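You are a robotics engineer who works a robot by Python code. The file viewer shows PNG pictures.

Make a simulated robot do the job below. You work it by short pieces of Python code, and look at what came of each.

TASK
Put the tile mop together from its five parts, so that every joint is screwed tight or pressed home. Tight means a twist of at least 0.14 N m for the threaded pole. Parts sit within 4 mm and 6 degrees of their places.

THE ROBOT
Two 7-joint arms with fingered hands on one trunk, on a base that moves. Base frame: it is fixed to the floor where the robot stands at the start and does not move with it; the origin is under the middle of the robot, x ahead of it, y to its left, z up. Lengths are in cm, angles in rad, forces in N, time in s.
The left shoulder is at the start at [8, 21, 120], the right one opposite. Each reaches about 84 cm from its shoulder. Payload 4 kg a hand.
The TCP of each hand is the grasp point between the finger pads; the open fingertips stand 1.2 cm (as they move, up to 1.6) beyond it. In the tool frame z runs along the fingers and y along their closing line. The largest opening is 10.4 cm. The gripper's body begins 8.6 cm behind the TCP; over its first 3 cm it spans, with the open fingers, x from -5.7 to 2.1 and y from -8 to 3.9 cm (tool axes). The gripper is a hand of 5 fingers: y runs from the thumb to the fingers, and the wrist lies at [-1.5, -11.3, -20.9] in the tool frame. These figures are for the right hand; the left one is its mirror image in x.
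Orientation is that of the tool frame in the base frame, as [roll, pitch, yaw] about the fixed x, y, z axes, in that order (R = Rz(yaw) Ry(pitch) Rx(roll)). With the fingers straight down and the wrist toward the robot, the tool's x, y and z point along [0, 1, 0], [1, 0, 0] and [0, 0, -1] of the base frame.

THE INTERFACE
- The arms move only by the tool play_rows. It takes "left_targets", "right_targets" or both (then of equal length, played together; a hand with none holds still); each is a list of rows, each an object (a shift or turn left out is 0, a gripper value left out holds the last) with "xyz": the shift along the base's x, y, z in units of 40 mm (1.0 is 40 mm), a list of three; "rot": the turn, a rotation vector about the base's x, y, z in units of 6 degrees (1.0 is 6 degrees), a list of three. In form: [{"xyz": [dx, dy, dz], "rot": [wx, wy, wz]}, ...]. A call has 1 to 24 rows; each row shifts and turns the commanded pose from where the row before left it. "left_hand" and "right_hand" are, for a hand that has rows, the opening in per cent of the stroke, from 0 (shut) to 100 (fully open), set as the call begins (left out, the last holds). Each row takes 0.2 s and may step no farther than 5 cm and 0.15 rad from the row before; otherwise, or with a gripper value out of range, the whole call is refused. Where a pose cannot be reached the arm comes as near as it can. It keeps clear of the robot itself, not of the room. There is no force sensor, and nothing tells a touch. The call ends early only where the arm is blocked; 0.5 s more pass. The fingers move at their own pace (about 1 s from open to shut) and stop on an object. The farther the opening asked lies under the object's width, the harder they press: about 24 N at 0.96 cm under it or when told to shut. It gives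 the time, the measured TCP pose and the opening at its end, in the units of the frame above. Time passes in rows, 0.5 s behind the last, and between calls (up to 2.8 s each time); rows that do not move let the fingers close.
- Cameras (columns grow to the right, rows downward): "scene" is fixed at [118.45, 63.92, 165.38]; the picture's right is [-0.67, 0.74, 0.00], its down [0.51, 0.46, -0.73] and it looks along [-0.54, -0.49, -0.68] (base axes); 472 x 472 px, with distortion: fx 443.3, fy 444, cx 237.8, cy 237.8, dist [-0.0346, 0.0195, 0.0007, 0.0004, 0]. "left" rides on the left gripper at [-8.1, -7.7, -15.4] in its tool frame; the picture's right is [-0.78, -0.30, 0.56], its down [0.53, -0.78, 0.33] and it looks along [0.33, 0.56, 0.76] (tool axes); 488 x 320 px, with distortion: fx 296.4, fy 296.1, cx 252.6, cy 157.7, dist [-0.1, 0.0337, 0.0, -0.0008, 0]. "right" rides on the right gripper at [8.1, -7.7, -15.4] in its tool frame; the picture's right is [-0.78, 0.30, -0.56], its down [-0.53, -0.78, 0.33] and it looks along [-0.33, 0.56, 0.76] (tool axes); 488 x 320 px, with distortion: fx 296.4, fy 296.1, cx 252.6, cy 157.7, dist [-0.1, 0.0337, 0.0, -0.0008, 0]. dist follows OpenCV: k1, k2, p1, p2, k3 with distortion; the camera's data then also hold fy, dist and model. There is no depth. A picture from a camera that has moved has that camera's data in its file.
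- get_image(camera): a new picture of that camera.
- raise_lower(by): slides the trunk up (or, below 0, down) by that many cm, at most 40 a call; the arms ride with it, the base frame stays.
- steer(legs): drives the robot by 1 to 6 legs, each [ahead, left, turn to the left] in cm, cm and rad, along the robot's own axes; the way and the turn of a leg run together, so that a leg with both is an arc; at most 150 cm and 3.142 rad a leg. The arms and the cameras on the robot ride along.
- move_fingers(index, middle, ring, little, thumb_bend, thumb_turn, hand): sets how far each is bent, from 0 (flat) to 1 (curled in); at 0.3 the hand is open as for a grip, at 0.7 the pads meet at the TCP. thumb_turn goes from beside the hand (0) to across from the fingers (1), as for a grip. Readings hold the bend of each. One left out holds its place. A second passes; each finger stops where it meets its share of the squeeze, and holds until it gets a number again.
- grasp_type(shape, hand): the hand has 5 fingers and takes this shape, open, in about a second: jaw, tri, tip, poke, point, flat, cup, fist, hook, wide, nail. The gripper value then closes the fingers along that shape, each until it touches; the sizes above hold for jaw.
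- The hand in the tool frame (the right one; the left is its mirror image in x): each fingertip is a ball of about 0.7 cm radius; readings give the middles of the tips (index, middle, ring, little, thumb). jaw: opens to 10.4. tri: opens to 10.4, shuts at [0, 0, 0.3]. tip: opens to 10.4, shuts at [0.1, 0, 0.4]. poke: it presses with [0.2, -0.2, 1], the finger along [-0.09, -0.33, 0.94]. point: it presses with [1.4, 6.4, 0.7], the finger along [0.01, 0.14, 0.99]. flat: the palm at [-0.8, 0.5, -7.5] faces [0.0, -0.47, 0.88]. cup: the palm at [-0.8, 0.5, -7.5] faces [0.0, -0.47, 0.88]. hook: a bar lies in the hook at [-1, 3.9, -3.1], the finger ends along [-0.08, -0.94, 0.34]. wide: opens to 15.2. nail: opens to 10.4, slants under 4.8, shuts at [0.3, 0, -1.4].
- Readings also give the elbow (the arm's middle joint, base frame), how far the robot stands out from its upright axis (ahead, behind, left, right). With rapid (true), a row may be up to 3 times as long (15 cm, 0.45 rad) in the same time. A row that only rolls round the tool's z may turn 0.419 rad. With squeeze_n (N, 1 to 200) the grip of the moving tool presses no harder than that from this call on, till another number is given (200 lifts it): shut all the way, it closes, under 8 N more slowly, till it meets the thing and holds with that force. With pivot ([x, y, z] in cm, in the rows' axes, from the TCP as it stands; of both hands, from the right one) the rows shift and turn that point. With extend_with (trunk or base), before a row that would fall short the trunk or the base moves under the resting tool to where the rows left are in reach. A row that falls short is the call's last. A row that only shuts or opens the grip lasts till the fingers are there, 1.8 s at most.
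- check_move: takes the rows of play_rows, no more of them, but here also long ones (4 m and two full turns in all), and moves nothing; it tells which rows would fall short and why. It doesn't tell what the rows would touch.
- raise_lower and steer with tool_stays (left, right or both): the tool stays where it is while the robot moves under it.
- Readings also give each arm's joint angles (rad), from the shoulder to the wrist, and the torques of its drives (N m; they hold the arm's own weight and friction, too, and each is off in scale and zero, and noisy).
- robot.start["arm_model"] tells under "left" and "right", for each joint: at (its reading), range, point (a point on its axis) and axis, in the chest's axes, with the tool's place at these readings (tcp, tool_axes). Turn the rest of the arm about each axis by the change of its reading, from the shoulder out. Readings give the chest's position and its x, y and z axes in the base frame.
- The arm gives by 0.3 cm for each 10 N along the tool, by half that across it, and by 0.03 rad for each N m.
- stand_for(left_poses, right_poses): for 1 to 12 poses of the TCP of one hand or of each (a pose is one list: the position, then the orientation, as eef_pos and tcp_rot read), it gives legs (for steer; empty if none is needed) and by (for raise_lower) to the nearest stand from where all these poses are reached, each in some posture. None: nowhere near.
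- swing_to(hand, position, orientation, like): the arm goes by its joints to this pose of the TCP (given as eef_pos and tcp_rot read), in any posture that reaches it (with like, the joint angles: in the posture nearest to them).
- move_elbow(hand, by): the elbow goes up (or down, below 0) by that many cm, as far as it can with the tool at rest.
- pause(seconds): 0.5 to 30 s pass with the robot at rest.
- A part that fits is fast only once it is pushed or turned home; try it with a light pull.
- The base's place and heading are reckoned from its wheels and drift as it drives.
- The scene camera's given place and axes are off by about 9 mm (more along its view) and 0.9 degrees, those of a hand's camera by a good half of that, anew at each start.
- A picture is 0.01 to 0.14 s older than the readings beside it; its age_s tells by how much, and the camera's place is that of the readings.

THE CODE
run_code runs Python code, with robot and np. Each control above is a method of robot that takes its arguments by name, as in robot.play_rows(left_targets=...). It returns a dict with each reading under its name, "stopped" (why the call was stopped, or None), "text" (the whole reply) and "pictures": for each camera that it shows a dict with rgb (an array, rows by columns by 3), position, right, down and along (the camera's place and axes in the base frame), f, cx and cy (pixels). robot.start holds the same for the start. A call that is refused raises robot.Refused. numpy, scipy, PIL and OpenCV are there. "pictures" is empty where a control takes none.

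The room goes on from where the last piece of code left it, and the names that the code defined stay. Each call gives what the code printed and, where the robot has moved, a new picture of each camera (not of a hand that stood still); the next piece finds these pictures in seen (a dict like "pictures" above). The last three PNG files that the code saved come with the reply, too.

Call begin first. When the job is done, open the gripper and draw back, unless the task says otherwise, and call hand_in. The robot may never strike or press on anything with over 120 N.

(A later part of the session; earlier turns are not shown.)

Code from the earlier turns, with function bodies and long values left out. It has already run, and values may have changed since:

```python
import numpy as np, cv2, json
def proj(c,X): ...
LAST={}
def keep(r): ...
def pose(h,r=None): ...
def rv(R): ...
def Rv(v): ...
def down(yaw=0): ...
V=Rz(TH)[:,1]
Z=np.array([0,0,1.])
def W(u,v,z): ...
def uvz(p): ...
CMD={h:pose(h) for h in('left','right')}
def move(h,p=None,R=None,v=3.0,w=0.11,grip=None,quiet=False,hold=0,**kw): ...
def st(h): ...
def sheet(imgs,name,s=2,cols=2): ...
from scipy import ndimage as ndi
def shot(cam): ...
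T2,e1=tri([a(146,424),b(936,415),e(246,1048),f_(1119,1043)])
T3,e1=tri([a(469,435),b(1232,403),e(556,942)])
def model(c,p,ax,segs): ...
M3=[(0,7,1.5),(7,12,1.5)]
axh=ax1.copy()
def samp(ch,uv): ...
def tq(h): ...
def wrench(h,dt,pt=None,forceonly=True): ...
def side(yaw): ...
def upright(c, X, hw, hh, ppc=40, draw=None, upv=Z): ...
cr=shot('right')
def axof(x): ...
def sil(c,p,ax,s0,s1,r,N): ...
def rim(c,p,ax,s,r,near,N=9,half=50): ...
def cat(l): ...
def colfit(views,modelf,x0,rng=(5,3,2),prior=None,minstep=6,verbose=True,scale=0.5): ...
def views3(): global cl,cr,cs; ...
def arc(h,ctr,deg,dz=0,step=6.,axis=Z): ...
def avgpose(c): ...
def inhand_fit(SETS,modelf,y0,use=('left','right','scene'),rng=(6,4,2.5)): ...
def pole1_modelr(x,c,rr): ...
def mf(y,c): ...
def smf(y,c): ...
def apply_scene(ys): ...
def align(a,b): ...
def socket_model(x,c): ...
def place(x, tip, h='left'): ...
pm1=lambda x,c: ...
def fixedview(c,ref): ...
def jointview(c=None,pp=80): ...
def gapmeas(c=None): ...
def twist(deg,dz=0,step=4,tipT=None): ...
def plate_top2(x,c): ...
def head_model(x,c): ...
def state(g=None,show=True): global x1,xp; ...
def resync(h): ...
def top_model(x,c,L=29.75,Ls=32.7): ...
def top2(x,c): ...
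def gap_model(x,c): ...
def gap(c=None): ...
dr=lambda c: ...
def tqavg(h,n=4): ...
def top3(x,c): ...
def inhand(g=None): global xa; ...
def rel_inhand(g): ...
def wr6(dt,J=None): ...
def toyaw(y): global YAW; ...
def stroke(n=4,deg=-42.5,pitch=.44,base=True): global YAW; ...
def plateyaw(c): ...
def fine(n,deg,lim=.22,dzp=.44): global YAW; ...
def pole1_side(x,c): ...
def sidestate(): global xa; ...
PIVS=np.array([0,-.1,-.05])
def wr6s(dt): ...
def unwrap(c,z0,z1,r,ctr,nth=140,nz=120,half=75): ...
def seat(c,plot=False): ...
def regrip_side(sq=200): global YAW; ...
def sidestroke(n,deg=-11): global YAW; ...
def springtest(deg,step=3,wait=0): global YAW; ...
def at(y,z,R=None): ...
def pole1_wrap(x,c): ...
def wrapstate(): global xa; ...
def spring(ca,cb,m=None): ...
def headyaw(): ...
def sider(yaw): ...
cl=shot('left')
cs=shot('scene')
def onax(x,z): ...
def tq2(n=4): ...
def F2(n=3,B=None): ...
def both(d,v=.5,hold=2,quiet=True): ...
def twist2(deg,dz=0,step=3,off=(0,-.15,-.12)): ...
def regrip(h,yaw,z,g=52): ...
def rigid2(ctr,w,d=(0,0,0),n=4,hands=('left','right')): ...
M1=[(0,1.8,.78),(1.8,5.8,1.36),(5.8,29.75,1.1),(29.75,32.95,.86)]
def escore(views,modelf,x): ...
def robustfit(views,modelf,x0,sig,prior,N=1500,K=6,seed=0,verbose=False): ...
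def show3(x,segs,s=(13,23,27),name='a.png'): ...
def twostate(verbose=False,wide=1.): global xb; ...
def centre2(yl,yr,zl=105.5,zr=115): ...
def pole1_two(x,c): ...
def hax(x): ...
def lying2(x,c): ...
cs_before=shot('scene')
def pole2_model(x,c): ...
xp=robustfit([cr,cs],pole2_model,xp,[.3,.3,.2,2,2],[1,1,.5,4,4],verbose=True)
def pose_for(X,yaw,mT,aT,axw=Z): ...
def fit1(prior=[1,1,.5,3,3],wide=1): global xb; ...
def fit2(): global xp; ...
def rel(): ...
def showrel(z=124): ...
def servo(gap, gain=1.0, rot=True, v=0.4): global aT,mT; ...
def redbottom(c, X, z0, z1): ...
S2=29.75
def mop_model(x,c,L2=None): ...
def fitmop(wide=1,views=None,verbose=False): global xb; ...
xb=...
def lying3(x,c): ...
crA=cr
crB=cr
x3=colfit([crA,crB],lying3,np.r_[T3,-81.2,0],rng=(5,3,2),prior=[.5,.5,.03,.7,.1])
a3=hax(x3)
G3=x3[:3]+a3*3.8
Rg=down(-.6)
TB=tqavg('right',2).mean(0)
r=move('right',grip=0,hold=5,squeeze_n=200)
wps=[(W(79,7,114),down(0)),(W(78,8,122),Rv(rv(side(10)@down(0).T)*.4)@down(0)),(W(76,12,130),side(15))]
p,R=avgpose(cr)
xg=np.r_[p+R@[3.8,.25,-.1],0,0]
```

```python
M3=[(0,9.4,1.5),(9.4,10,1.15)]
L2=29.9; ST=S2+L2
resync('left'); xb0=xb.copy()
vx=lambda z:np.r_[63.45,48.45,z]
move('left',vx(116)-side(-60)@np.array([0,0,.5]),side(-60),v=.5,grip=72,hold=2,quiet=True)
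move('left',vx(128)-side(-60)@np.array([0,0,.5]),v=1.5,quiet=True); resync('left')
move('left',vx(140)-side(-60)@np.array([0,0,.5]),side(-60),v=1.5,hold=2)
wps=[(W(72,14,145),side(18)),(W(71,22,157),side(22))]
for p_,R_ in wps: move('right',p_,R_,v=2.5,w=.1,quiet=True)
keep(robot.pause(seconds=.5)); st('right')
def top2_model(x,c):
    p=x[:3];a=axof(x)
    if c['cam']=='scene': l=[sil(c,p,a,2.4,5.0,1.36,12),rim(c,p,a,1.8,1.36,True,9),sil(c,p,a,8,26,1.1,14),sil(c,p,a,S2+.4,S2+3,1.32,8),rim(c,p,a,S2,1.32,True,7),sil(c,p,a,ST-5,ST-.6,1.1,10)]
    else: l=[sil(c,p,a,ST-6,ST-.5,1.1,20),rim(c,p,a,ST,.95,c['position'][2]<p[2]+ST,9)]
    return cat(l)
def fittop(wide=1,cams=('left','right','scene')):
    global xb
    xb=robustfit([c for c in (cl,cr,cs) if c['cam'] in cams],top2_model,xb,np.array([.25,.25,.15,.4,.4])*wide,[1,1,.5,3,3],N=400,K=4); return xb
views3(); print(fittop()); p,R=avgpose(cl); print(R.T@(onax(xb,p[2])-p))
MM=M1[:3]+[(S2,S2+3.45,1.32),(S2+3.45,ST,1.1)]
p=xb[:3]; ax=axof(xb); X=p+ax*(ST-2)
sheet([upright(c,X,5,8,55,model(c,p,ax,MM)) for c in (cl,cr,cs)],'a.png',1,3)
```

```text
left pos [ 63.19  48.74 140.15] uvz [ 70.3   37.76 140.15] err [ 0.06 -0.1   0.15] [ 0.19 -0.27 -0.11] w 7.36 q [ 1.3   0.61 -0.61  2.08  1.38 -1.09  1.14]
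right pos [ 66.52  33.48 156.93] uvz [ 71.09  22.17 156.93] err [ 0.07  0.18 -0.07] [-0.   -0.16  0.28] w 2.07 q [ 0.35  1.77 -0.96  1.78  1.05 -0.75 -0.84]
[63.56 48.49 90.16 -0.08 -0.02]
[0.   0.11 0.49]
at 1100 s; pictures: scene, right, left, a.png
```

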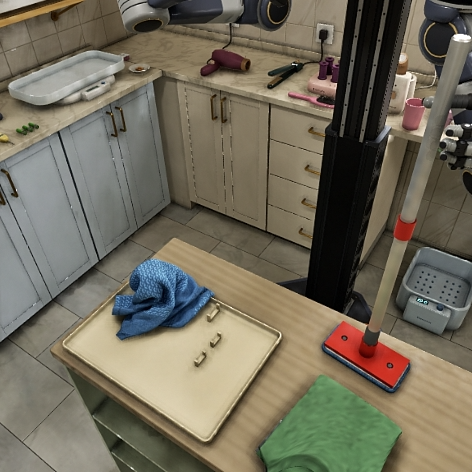

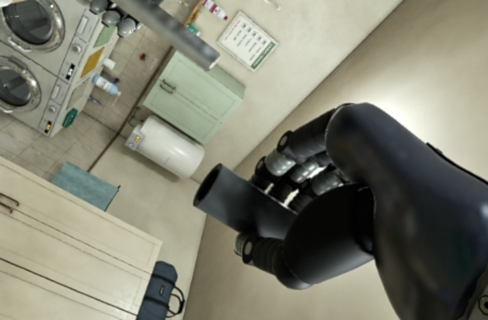

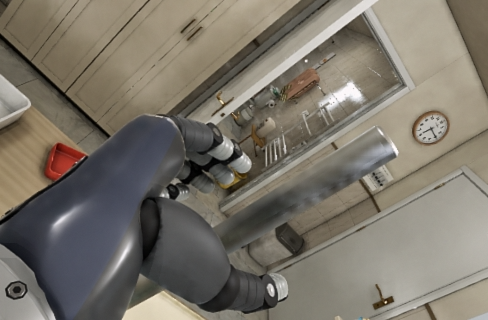

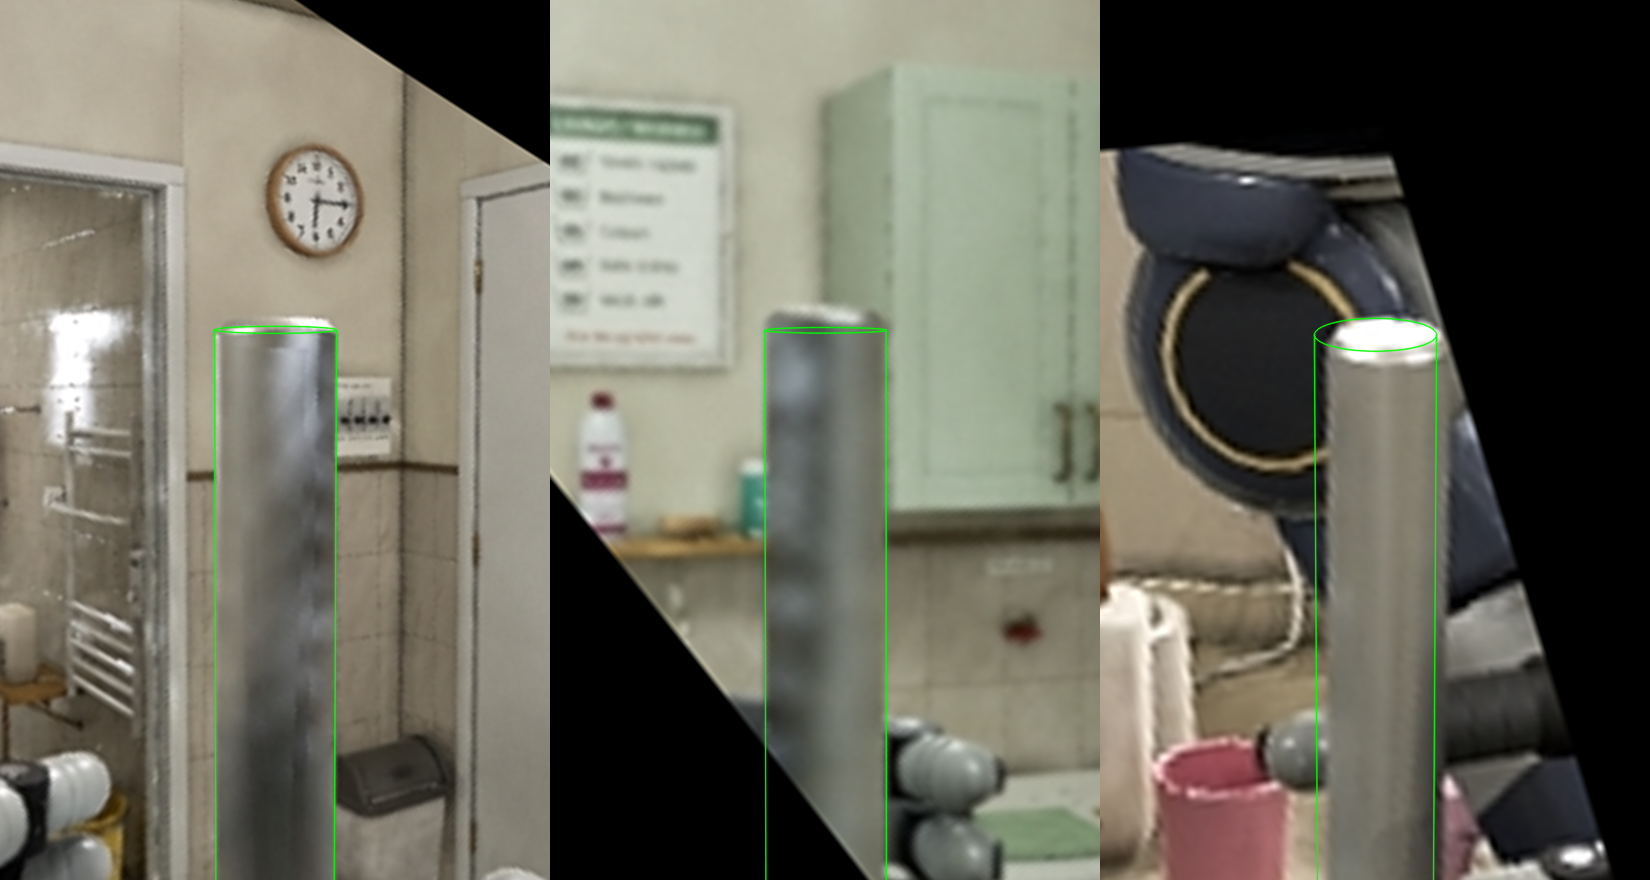

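```python
ST=59.95
p,R=avgpose(cl); a=R.T@(onax(xb,p[2])-p); d=(a-PIVS)*[0,1,1]
move('left',CMD['left'][0]+CMD['left'][1]@d*.9,v=.3,grip=40,hold=3,quiet=True)
views3(); fittop(); p,R=avgpose(cl); a=R.T@(onax(xb,p[2])-p); print(a); d=(a-PIVS)*[0,1,1]
if np.linalg.norm(d)>.12: move('left',CMD['left'][0]+CMD['left'][1]@d*.8,v=.3,hold=2,quiet=True)
r=move('left',grip=0,hold=6,squeeze_n=10,quiet=True); print(r['left_grip_width'])
views3(); print(fittop()); resync('right')
mT=np.array([3.8,-.05,-.1]); aT=np.array([-1,-.02,0.]); aT/=np.linalg.norm(aT)
TOP=xb[:3]+axof(xb)*ST
move('right',*pose_for(TOP+[0,0,3.5]-V*5,25,mT,aT),v=2,quiet=True)
move('right',*pose_for(TOP+[0,0,3],25,mT,aT),v=1.2,quiet=True)
move('right',*pose_for(TOP+[0,0,1.6],25,mT,aT),v=.6,hold=2)
def grip_model(x,c):
    p=x[:3];a=axof(x)
    if c['cam']=='right': l=[sil(c,p,a,.3,2.4,1.5,12),rim(c,p,a,0,1.5,False,11,70)]
    else: l=[sil(c,p,a,.3,2.4,1.5,12),rim(c,p,a,0,1.5,False,11,70)]
    return cat(l)
def fitg():
    global xp
    p,R=avgpose(cr); a=R@aT; x0=np.r_[p+R@mT,np.degrees(np.arctan2(a[0],a[2])),np.degrees(np.arctan2(a[1],a[2]))]
    xp=robustfit([cl,cr],grip_model,x0,[.2,.2,.15,1.5,1.5],[1,1,.5,3,3],N=300,K=3); return xp
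def relg():
    views3(); fittop(); fitg(); o=xp[:3]-onax(xb,xp[2])
    print('pole',xb,'grip',xp,'offset',o[:2],'gap',(xp[2]-xb[2]-ST).round(2)); return o
def showg(z=151,over=True):
    X=onax(xb,z); dr=lambda c:(model(c,xb[:3],axof(xb),MM)+model(c,xp[:3],axof(xp),M3)) if over else []
    sheet([upright(cl,X,5,8,55,dr(cl)),upright(cr,X,5,8,55,dr(cr)),upright(cs,X,5,8,55,dr(cs))],'a.png',1,3)
MM=M1[:3]+[(S2,S2+3.45,1.32),(S2+3.45,ST,1.1)]
relg(); showg()
```

```text
[ 0.    0.18 -0.24]
1.4
[63.3  48.42 89.93  0.15  0.03]
right pos [ 63.42  48.72 155.47] uvz [ 70.53  37.71 155.47] err [-0.05  0.11  0.19] [-0.33  0.16 -0.31] w 2.07 q [-0.14  1.8  -1.16  1.42  0.78 -0.71 -0.74]
pole [63.32 48.39 89.9  -0.03  0.18] grip [ 63.61  48.82 151.53   0.33  -0.7 ] offset [0.33 0.24] gap 1.68
at 1110 s; pictures: scene, right, left, a.png
```

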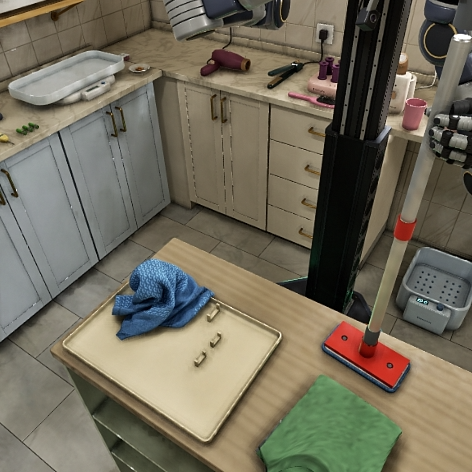

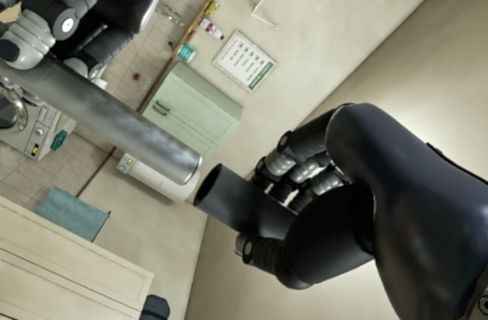

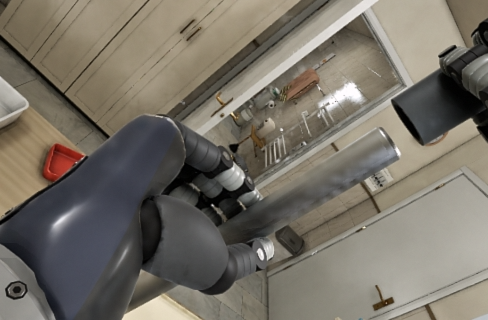

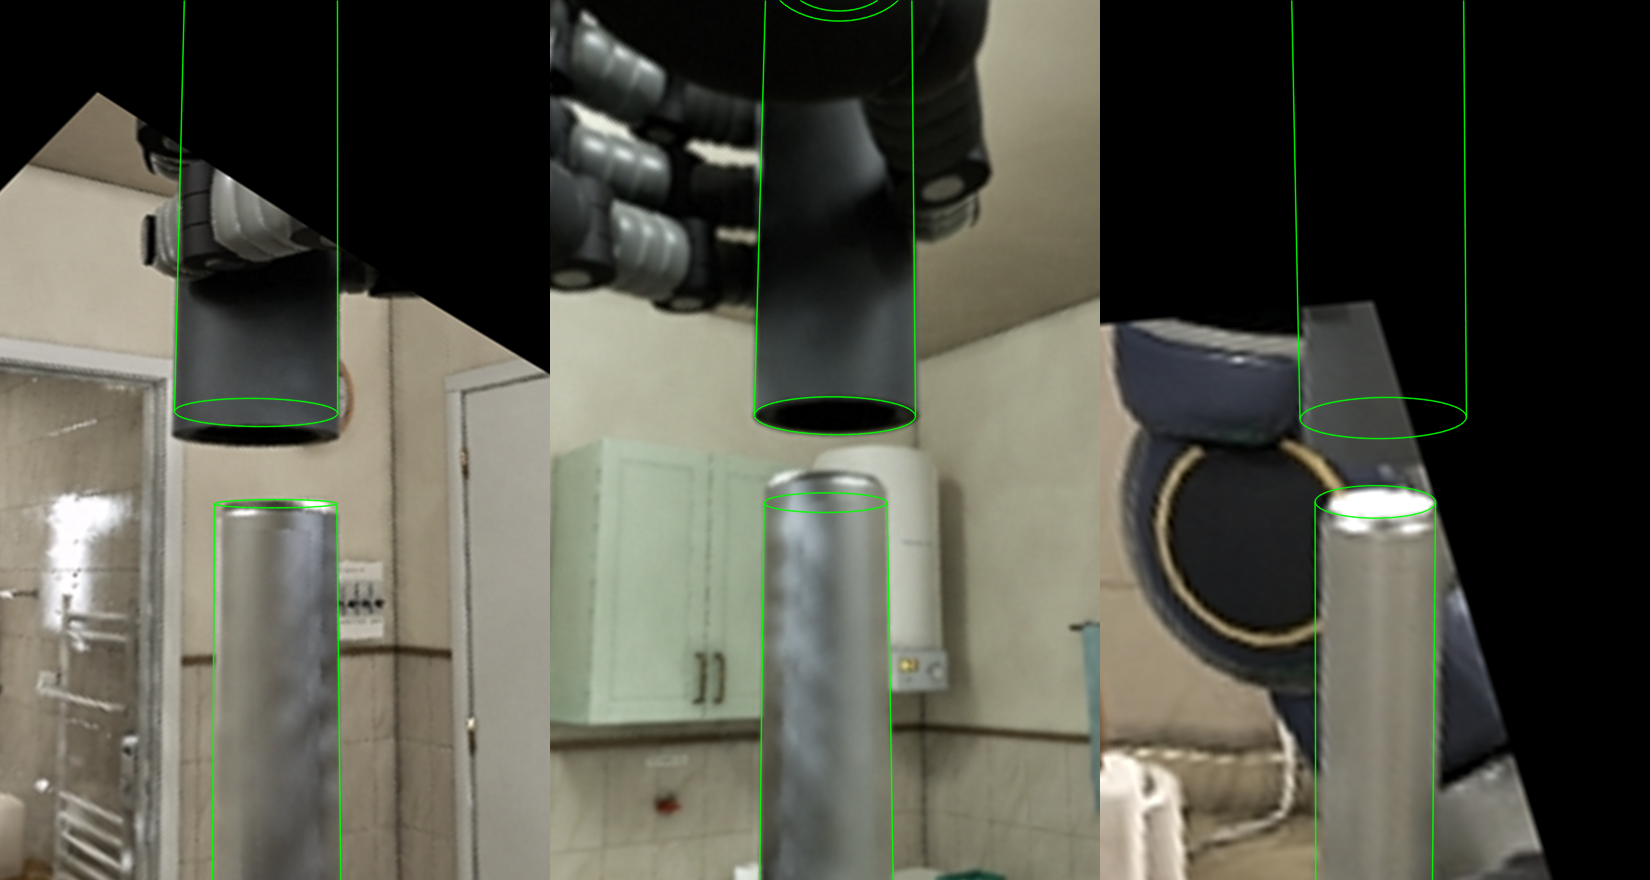

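```python
o=xp[:3]-onax(xb,xp[2])
move('right',CMD['right'][0]+[-o[0],-o[1],-.35],v=.3,hold=2,quiet=True); o=relg()
move('right',CMD['right'][0]+[-o[0]*.8,-o[1]*.8,-.35],v=.3,hold=2,quiet=True); o=relg(); showg()
```

```text
pole [63.31 48.4  89.9   0.05  0.13] grip [ 63.39  48.49 150.74  -0.3    0.82] offset [ 0.03 -0.05] gap 0.89
pole [63.38 48.41 89.98 -0.02  0.1 ] grip [ 63.39  48.51 150.4   -0.23   0.38] offset [ 0.03 -0.01] gap 0.47
at 1112 s; pictures: scene, right, a.png
```

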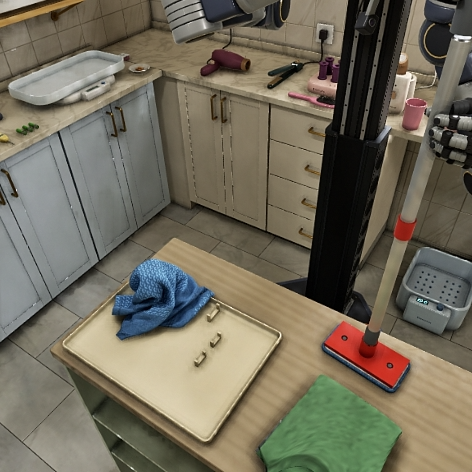

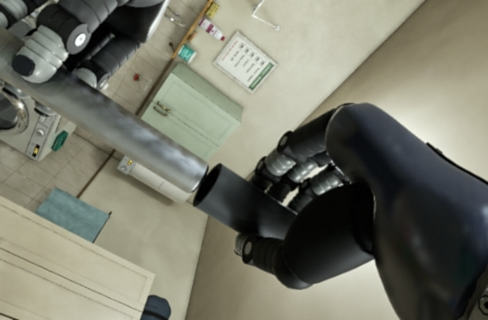

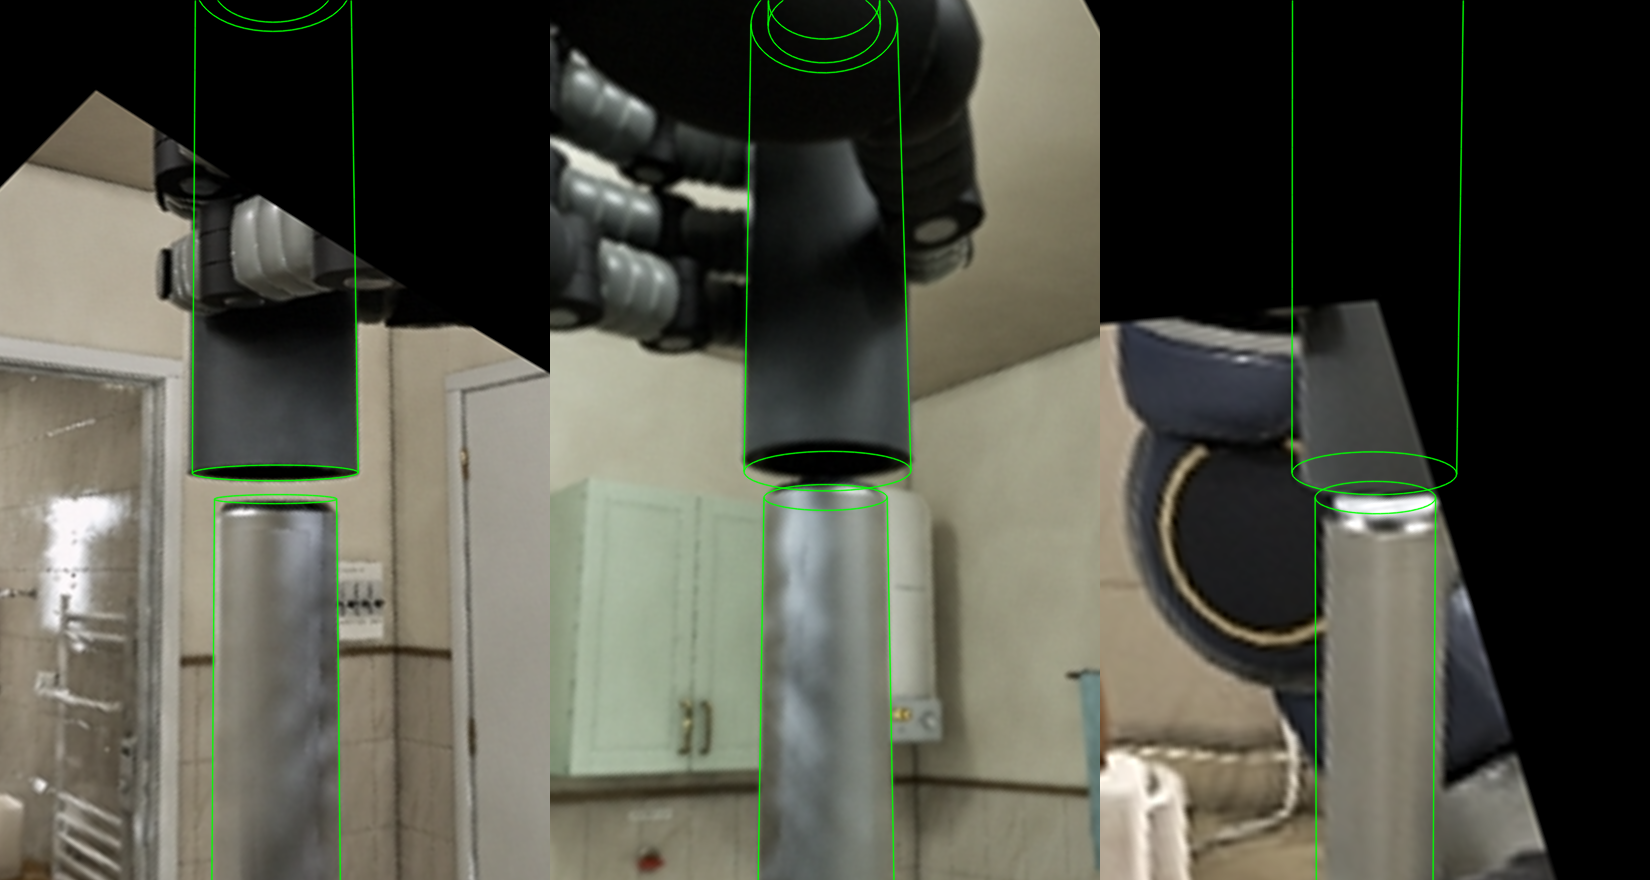

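```python
def gripmouth(c,zg,rng=1.3):
    X=onax(xb,zg); w=c['position']-X; w[2]=0; w/=np.linalg.norm(w); n=np.cross(Z,w); zz=np.arange(zg-rng,zg+rng,.02)
    # outer band of the grip, beside the tube: dark above the mouth, background below
    P_=np.array([[np.r_[X[:2],z]+1.5*(w*np.cos(t)+n*np.sin(t)) for t in np.radians(np.linspace(-35,35,9))] for z in zz])
    uv=proj(c,P_.reshape(-1,3)).reshape(len(zz),-1,2); g=samp(c['rgb'].astype(float).mean(2),uv).mean(1)
    d=np.gradient(ndi.gaussian_filter1d(g,3)); return float(zz[np.argmin(d)].round(2))
B6=tq2(3); ZM0=pose('right')[0][2]; CZ0=CMD['right'][0][2]
for i in range(13):
    move('right',CMD['right'][0]+[0,0,-.5],v=.25,hold=1,quiet=True); f=F2(1,B6); c=shot('left')
    zg=150.4+pose('right')[0][2]-ZM0
    print(i,f,gripmouth(c,zg),zg.round(2),pose('right')[0])
    if f['right'][2]<-6: break
views3(); showg(147,False)
```

```text
0 {'left': array([0.2, 0.1, 0.3]), 'right': array([-0.1, -0.5,  0.1])} 149.63 149.73 [ 63.13  48.42 153.99]
1 {'left': array([ 0.3, -0.2,  0.2]), 'right': array([-0.2, -0.5,  0. ])} 148.93 149.35 [ 63.17  48.47 153.61]
2 {'left': array([-0.5,  0.1,  0.2]), 'right': array([-0. , -0.8,  0. ])} 148.41 148.83 [ 63.19  48.32 153.09]
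3 {'left': array([ 0.1, -0.1, -0.2]), 'right': array([-0.2, -0.9,  0.1])} 147.95 148.31 [ 63.15  48.42 152.57]
4 {'left': array([-0.1, -0.2, -0.2]), 'right': array([-0.4, -1.8,  0.2])} 147.62 147.7 [ 63.21  48.54 151.96]
5 {'left': array([-1.4, -0. ,  0.4]), 'right': array([-0.1, -2.2, -0.2])} 147.01 147.39 [ 63.26  48.49 151.65]
6 {'left': array([-0.2,  0.3,  1.7]), 'right': array([-0.6, -2.3, -0. ])} 146.53 146.83 [ 63.19  48.34 151.09]
7 {'left': array([-0.8,  0.4,  1.8]), 'right': array([-0.3, -2.8, -0.2])} 146.06 146.32 [ 63.33  48.38 150.58]
8 {'left': array([-0.7,  0.4,  2. ]), 'right': array([-0.2, -2.9, -0.5])} 145.61 145.95 [ 63.32  48.46 150.21]
9 {'left': array([-0.4,  1. ,  2. ]), 'right': array([-0.8, -4. , -0.1])} 145.4 145.38 [ 63.33  48.37 149.64]
10 {'left': array([-0.9,  0.7,  2. ]), 'right': array([-0.3, -3.8, -0.7])} 144.95 144.95 [ 63.34  48.36 149.21]
11 {'left': array([-1.4,  0.7,  2. ]), 'right': array([-0.4, -4.4, -0.3])} 144.34 144.34 [ 63.22  48.46 148.6 ]
12 {'left': array([-0.5,  0.4,  2.4]), 'right': array([-1.3, -4.2, -0.2])} 143.82 143.94 [ 63.25  48.44 148.2 ]
at 1130 s; pictures: scene, right, a.png
```

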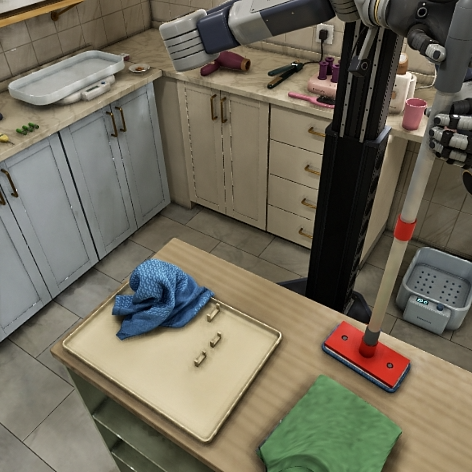

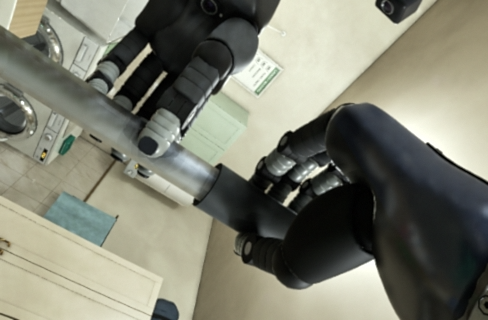

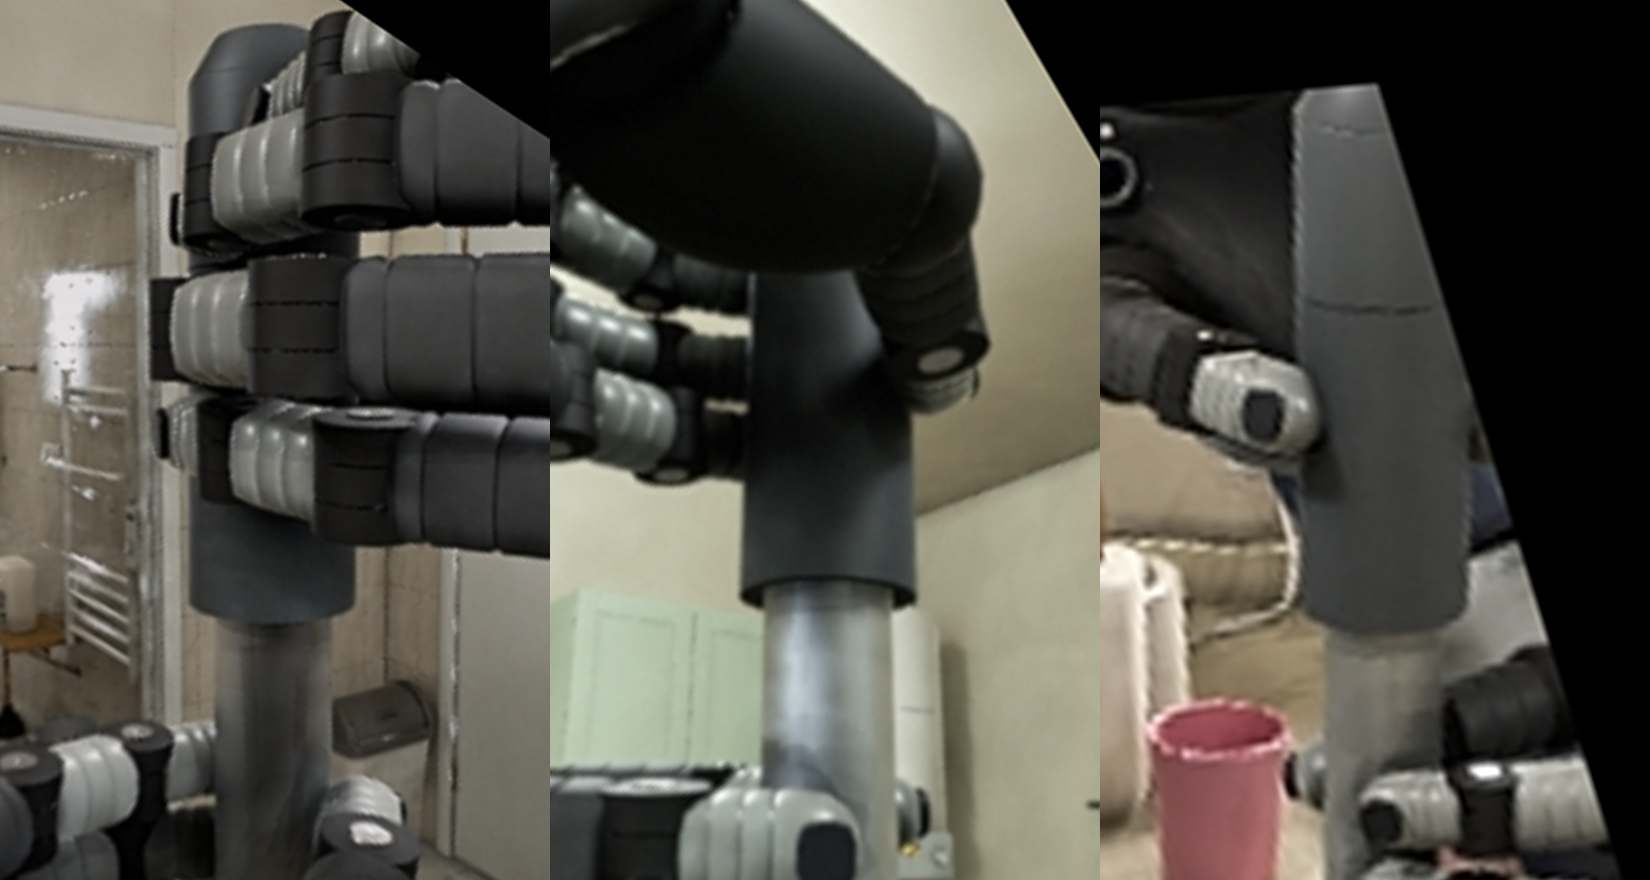

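```python
move('left',grip=45,hold=4,quiet=True)
resync('left'); move('left',CMD['left'][0]+[0,0,-4],v=1,hold=2,quiet=True)
def mid_model(x,c):
    p=x[:3];a=axof(x); zl=pose('left')[0][2]-p[2]
    if c['cam']=='scene': l=[sil(c,p,a,2.4,5.0,1.36,12),rim(c,p,a,1.8,1.36,True,9),sil(c,p,a,8,26,1.1,14),sil(c,p,a,S2+.4,S2+3,1.32,8),rim(c,p,a,S2,1.32,True,7),sil(c,p,a,S2+4,S2+9,1.1,8)]
    else: l=[sil(c,p,a,zl+2,zl+4.5,1.1,20)]
    return cat(l)
def fitmid():
    global xb
    views3(); xb=robustfit([cl,cr,cs],mid_model,xb,np.array([.15,.15,.1,.3,.3]),[1,1,.5,3,3],N=300,K=3); p,R=avgpose(cl); return R.T@(onax(xb,p[2])-p)
a=fitmid(); print(a,xb); d=(a-PIVS)*[0,1,1]
if np.linalg.norm(d)>.12: move('left',CMD['left'][0]+CMD['left'][1]@d*.8,v=.3,hold=2,quiet=True)
B7=tq2(3)
r=move('left',grip=0,hold=6,squeeze_n=10,quiet=True); print(r['left_grip_width'],fitmid(),xb)
for i in range(14):
    move('right',CMD['right'][0]+[0,0,-.3],v=.3,hold=1,quiet=True); f=F2(1,B7); c=shot('left')
    zg=150.4+pose('right')[0][2]-ZM0
    print(i,f,gripmouth(c,zg),zg.round(2),pose('right')[0],CMD['right'][0][2].round(2))
    if f['right'][2]<-6: break
views3(); showg(144,False)
```

```text
[-0.   -0.32  0.07] [63.49 48.48 90.03 -0.09  0.03]
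1.35 [ 0.    0.23 -0.25] [63.56 48.38 90.18  0.07  0.6 ]
0 {'left': array([-0.8,  0.4, -0.4]), 'right': array([ 1. , -0.6, -3.3])} 143.38 143.64 [ 63.21  48.31 147.9 ] 147.78
1 {'left': array([-0.9,  0.8,  0.5]), 'right': array([ 1.1, -1. , -7.6])} 143.39 143.67 [ 63.17  48.33 147.93] 147.48
at 1140 s; pictures: scene, left, a.png
```

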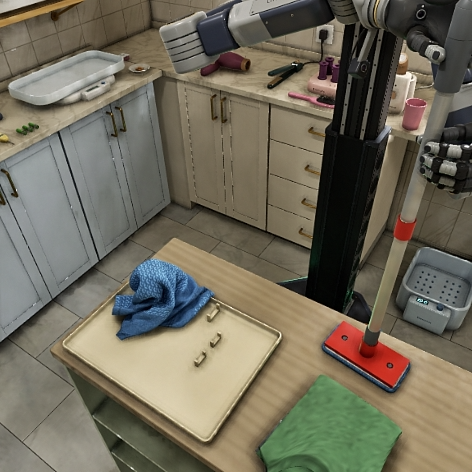

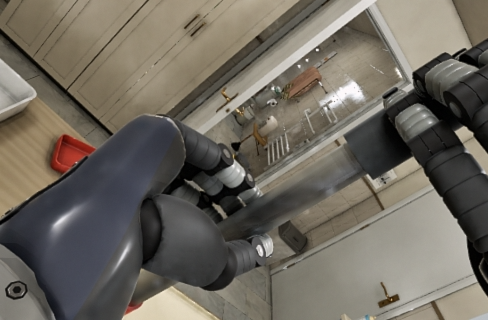

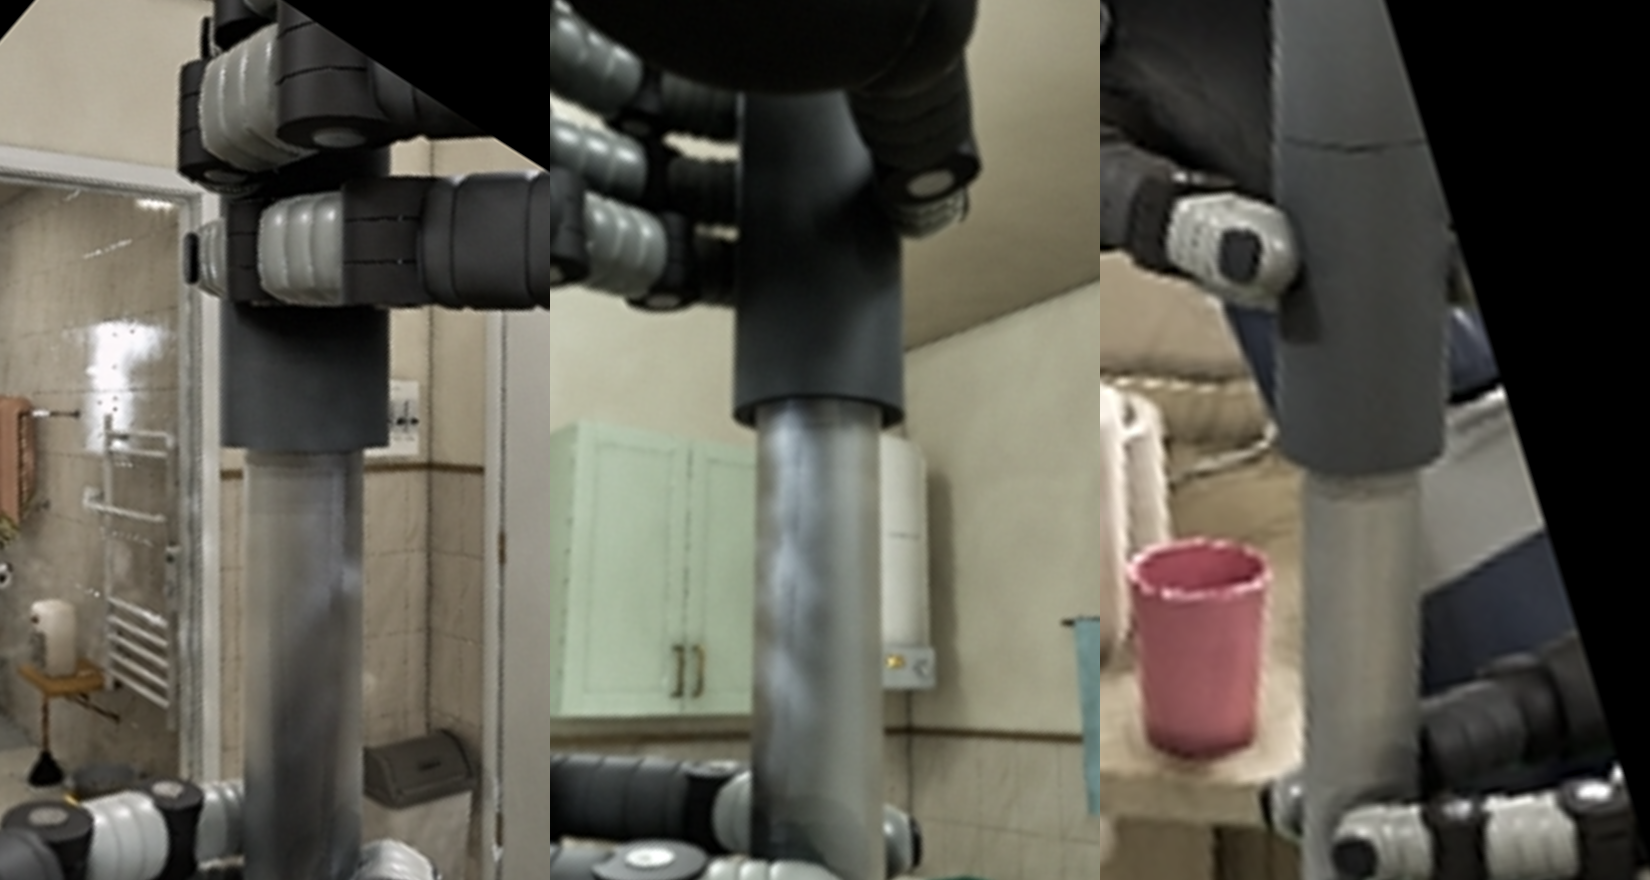

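```python
xb[:]=[63.42,48.45,90.1,0,0]
def sleeve_scene():
    return redbottom(shot('scene'),onax(xb,122),117,126)
for i in range(10):
    move('right',CMD['right'][0]+[0,0,-.2],v=.2,hold=1,quiet=True); f=F2(1,B7); c=shot('left')
    print(i,f,gripmouth(c,143.2),pose('right')[0],CMD['right'][0][2].round(2),LAST['right_grip_width'])
    if f['right'][2]<-24: break
views3(); showg(144,False)
```

```text
0 {'left': array([-0.8,  1.6,  1.1]), 'right': array([  0.5,  -2.5, -10.8])} 143.72 [ 63.15  48.26 147.9 ] 147.28 2.06
1 {'left': array([-0.9,  1.5,  1.5]), 'right': array([  0.6,  -2.3, -13.3])} 143.7 [ 63.13  48.27 147.87] 147.08 2.06
2 {'left': array([-1.1,  1.4,  2.3]), 'right': array([  0.5,  -2.1, -16.8])} 143.68 [ 63.14  48.19 147.74] 146.88 2.05
3 {'left': array([-0.9,  1.5,  2.6]), 'right': array([  0.2,  -2.3, -17.9])} 143.52 [ 63.08  48.37 147.7 ] 146.68 2.07
4 {'left': array([-1.1,  1.5,  2.6]), 'right': array([ -0.3,  -2.8, -19.7])} 143.68 [ 63.04  48.31 147.61] 146.48 2.07
5 {'left': array([-1.1,  1.5,  3. ]), 'right': array([  0. ,  -2.9, -21.3])} 143.5 [ 63.1   48.24 147.52] 146.28 2.07
6 {'left': array([0. , 1.2, 3.3]), 'right': array([ -0.5,  -3.2, -22.5])} 143.94 [ 63.04  48.37 147.33] 146.08 2.07
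7 {'left': array([0.2, 1.4, 3.4]), 'right': array([ -0.2,  -3.5, -23.7])} 143.5 [ 63.08  48.32 147.22] 145.88 2.07
8 {'left': array([0.5, 1.9, 3.7]), 'right': array([ -0.2,  -4. , -24.9])} 143.5 [ 63.1   48.28 147.09] 145.68 2.08
at 1150 s; pictures: scene, right, a.png
```

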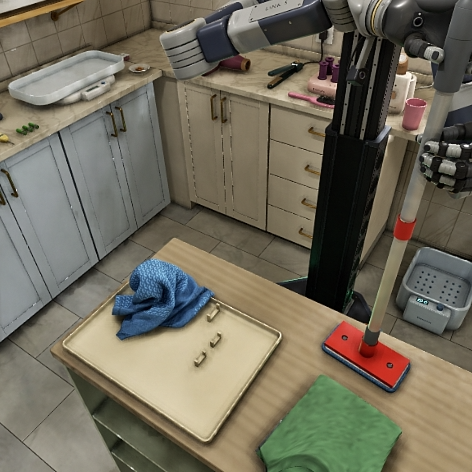

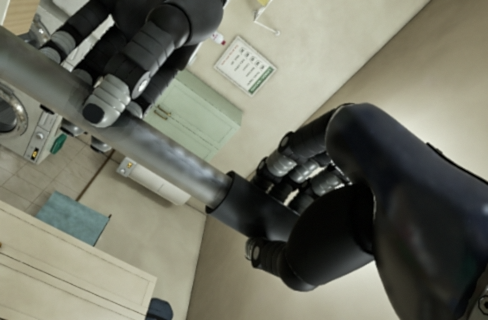

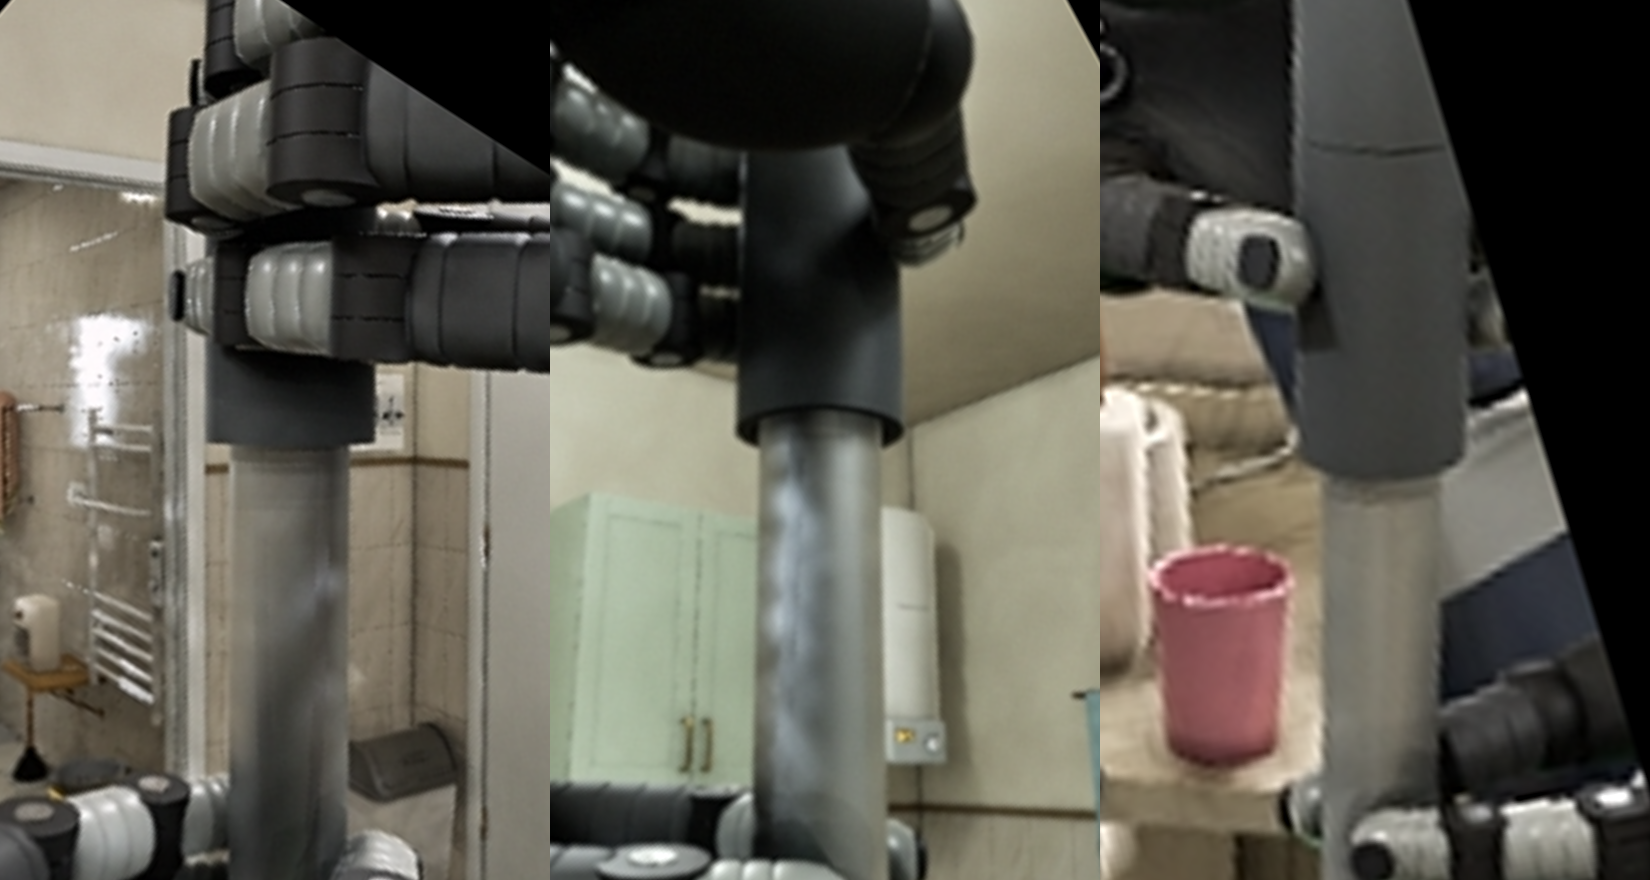

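```python
def mouth_scene(n=3):
    o=[]
    for k in range(n):
        c=shot('scene'); X=np.array([63.42,48.45,143.5]); im=upright(c,X,2.5,2.5,50).astype(float)
        g=im[:,95:155].mean((1,2)); d=np.gradient(ndi.gaussian_filter1d(g,2)); k=np.argmax(d); m=(d>.5*d[k])&(np.abs(np.arange(len(d))-k)<15)
        X2=np.array([63.42,48.45,121.7]); im=upright(c,X2,2.5,3,50).astype(float); rr=np.clip(im[...,0]-im[...,1]-30,0,None); 
        o.append([-((np.arange(len(d))[m]*d[m]).sum()/d[m].sum()-125)/50,-((rr.sum(1)*np.arange(300)).sum()/rr.sum()-150)/50,((rr.sum(0)*np.arange(250)).sum()/rr.sum()-125)/50])
    return np.mean(o,0).round(3)
print('pressed',mouth_scene())
for i in range(5):
    move('right',CMD['right'][0]+[0,0,.3],v=.3,hold=1,quiet=True); f=F2(1,B7); print(i,f,mouth_scene(),CMD['right'][0][2].round(2))
    if f['right'][2]>-8: break
move('left',grip=0,hold=3,squeeze_n=20,quiet=True)
move('left',CMD['left'][0]+[0,0,-.35],v=.15,hold=1,quiet=True); print(F2(1,B7),mouth_scene())
for i in range(8):
    move('right',CMD['right'][0]+[0,0,.2],v=.2,hold=1,quiet=True); f=F2(1,B7); print(i,f,mouth_scene(),CMD['right'][0][2].round(2))
    if f['right'][2]>5: break
```

```text
pressed [-0.28 -0.68  0.04]
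0 {'left': array([0.8, 1.7, 3.7]), 'right': array([ -0.5,  -3.3, -21.3])} [-0.29 -0.68  0.06] 145.98
1 {'left': array([0.4, 1.9, 3.1]), 'right': array([ -0.6,  -3.4, -16.5])} [-0.29 -0.7   0.07] 146.28
2 {'left': array([-0.2,  2.2,  2.6]), 'right': array([ -0.1,  -2.9, -12.4])} [-0.31 -0.69  0.06] 146.58
3 {'left': array([0.1, 1.7, 2. ]), 'right': array([ 0.4, -2.5, -6.9])} [-0.34 -0.7   0.06] 146.88
{'left': array([-0.3,  1.9, -5.5]), 'right': array([ 0.1, -2.9, -7.4])} [-0.32 -0.69  0.05]
0 {'left': array([-0.8,  1.6, -7.1]), 'right': array([ 0.2, -2.8, -4.5])} [-0.31 -0.69  0.08] 147.08
1 {'left': array([-0.5,  1.6, -7.1]), 'right': array([ 0.5, -3.1, -3. ])} [-0.6  -0.69  0.06] 147.28
2 {'left': array([-1.6,  1.5, -7.2]), 'right': array([ 0.9, -2.8,  1.6])} [-0.34 -0.69  0.07] 147.48
3 {'left': array([-0.9,  1.6, -7.9]), 'right': array([ 0.2, -1.8,  8.1])} [-0.34 -0.68  0.08] 147.68
at 1161 s; pictures: scene, right
```

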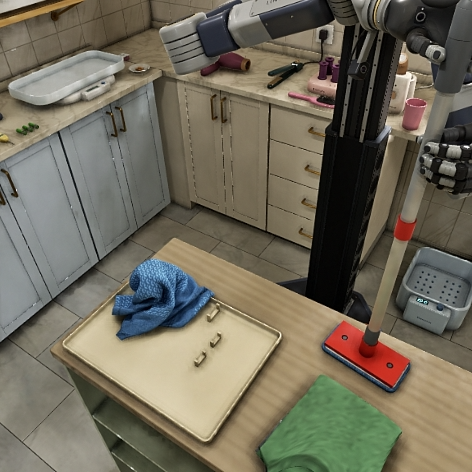

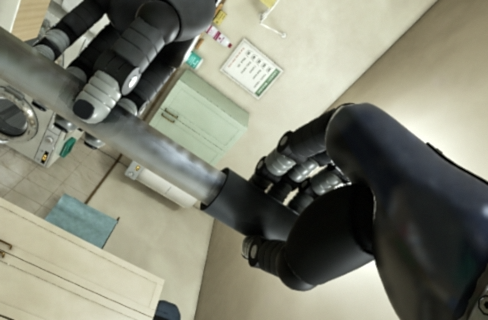

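```python
move('right',CMD['right'][0]+[0,0,-.28],v=.15,hold=1,quiet=True)
move('left',CMD['left'][0]+[0,0,.3],v=.15,hold=1,quiet=True); print(F2(2,B7),mouth_scene())
move('right',grip=58,hold=5,quiet=True); print(F2(1,B7),mouth_scene())
move('left',grip=55,hold=5,quiet=True); keep(robot.pause(seconds=1)); print(F2(1,B7),mouth_scene())
a=fitmid(); print(a,xb); p,R=avgpose(cr); print(R.T@(onax(xb,p[2])-p)); showg(146,False)
```

```text
{'left': array([-0.6,  1.4, -2.5]), 'right': array([ 0.9, -2.2,  1. ])} [-0.34 -0.69  0.09]
{'left': array([ 0.6, -0.1, -2.8]), 'right': array([-0.1,  0.1, -0.4])} [-0.33 -0.69  0.12]
{'left': array([-0. ,  0.1, -0. ]), 'right': array([-0.3, -0.3, -0.4])} [-0.3  -0.67  0.07]
[ 0.    0.2  -0.22] [63.45 48.35 90.12  0.05  0.54]
[-0.01  0.23  0.49]
at 1171 s; pictures: scene, right, left, a.png
```

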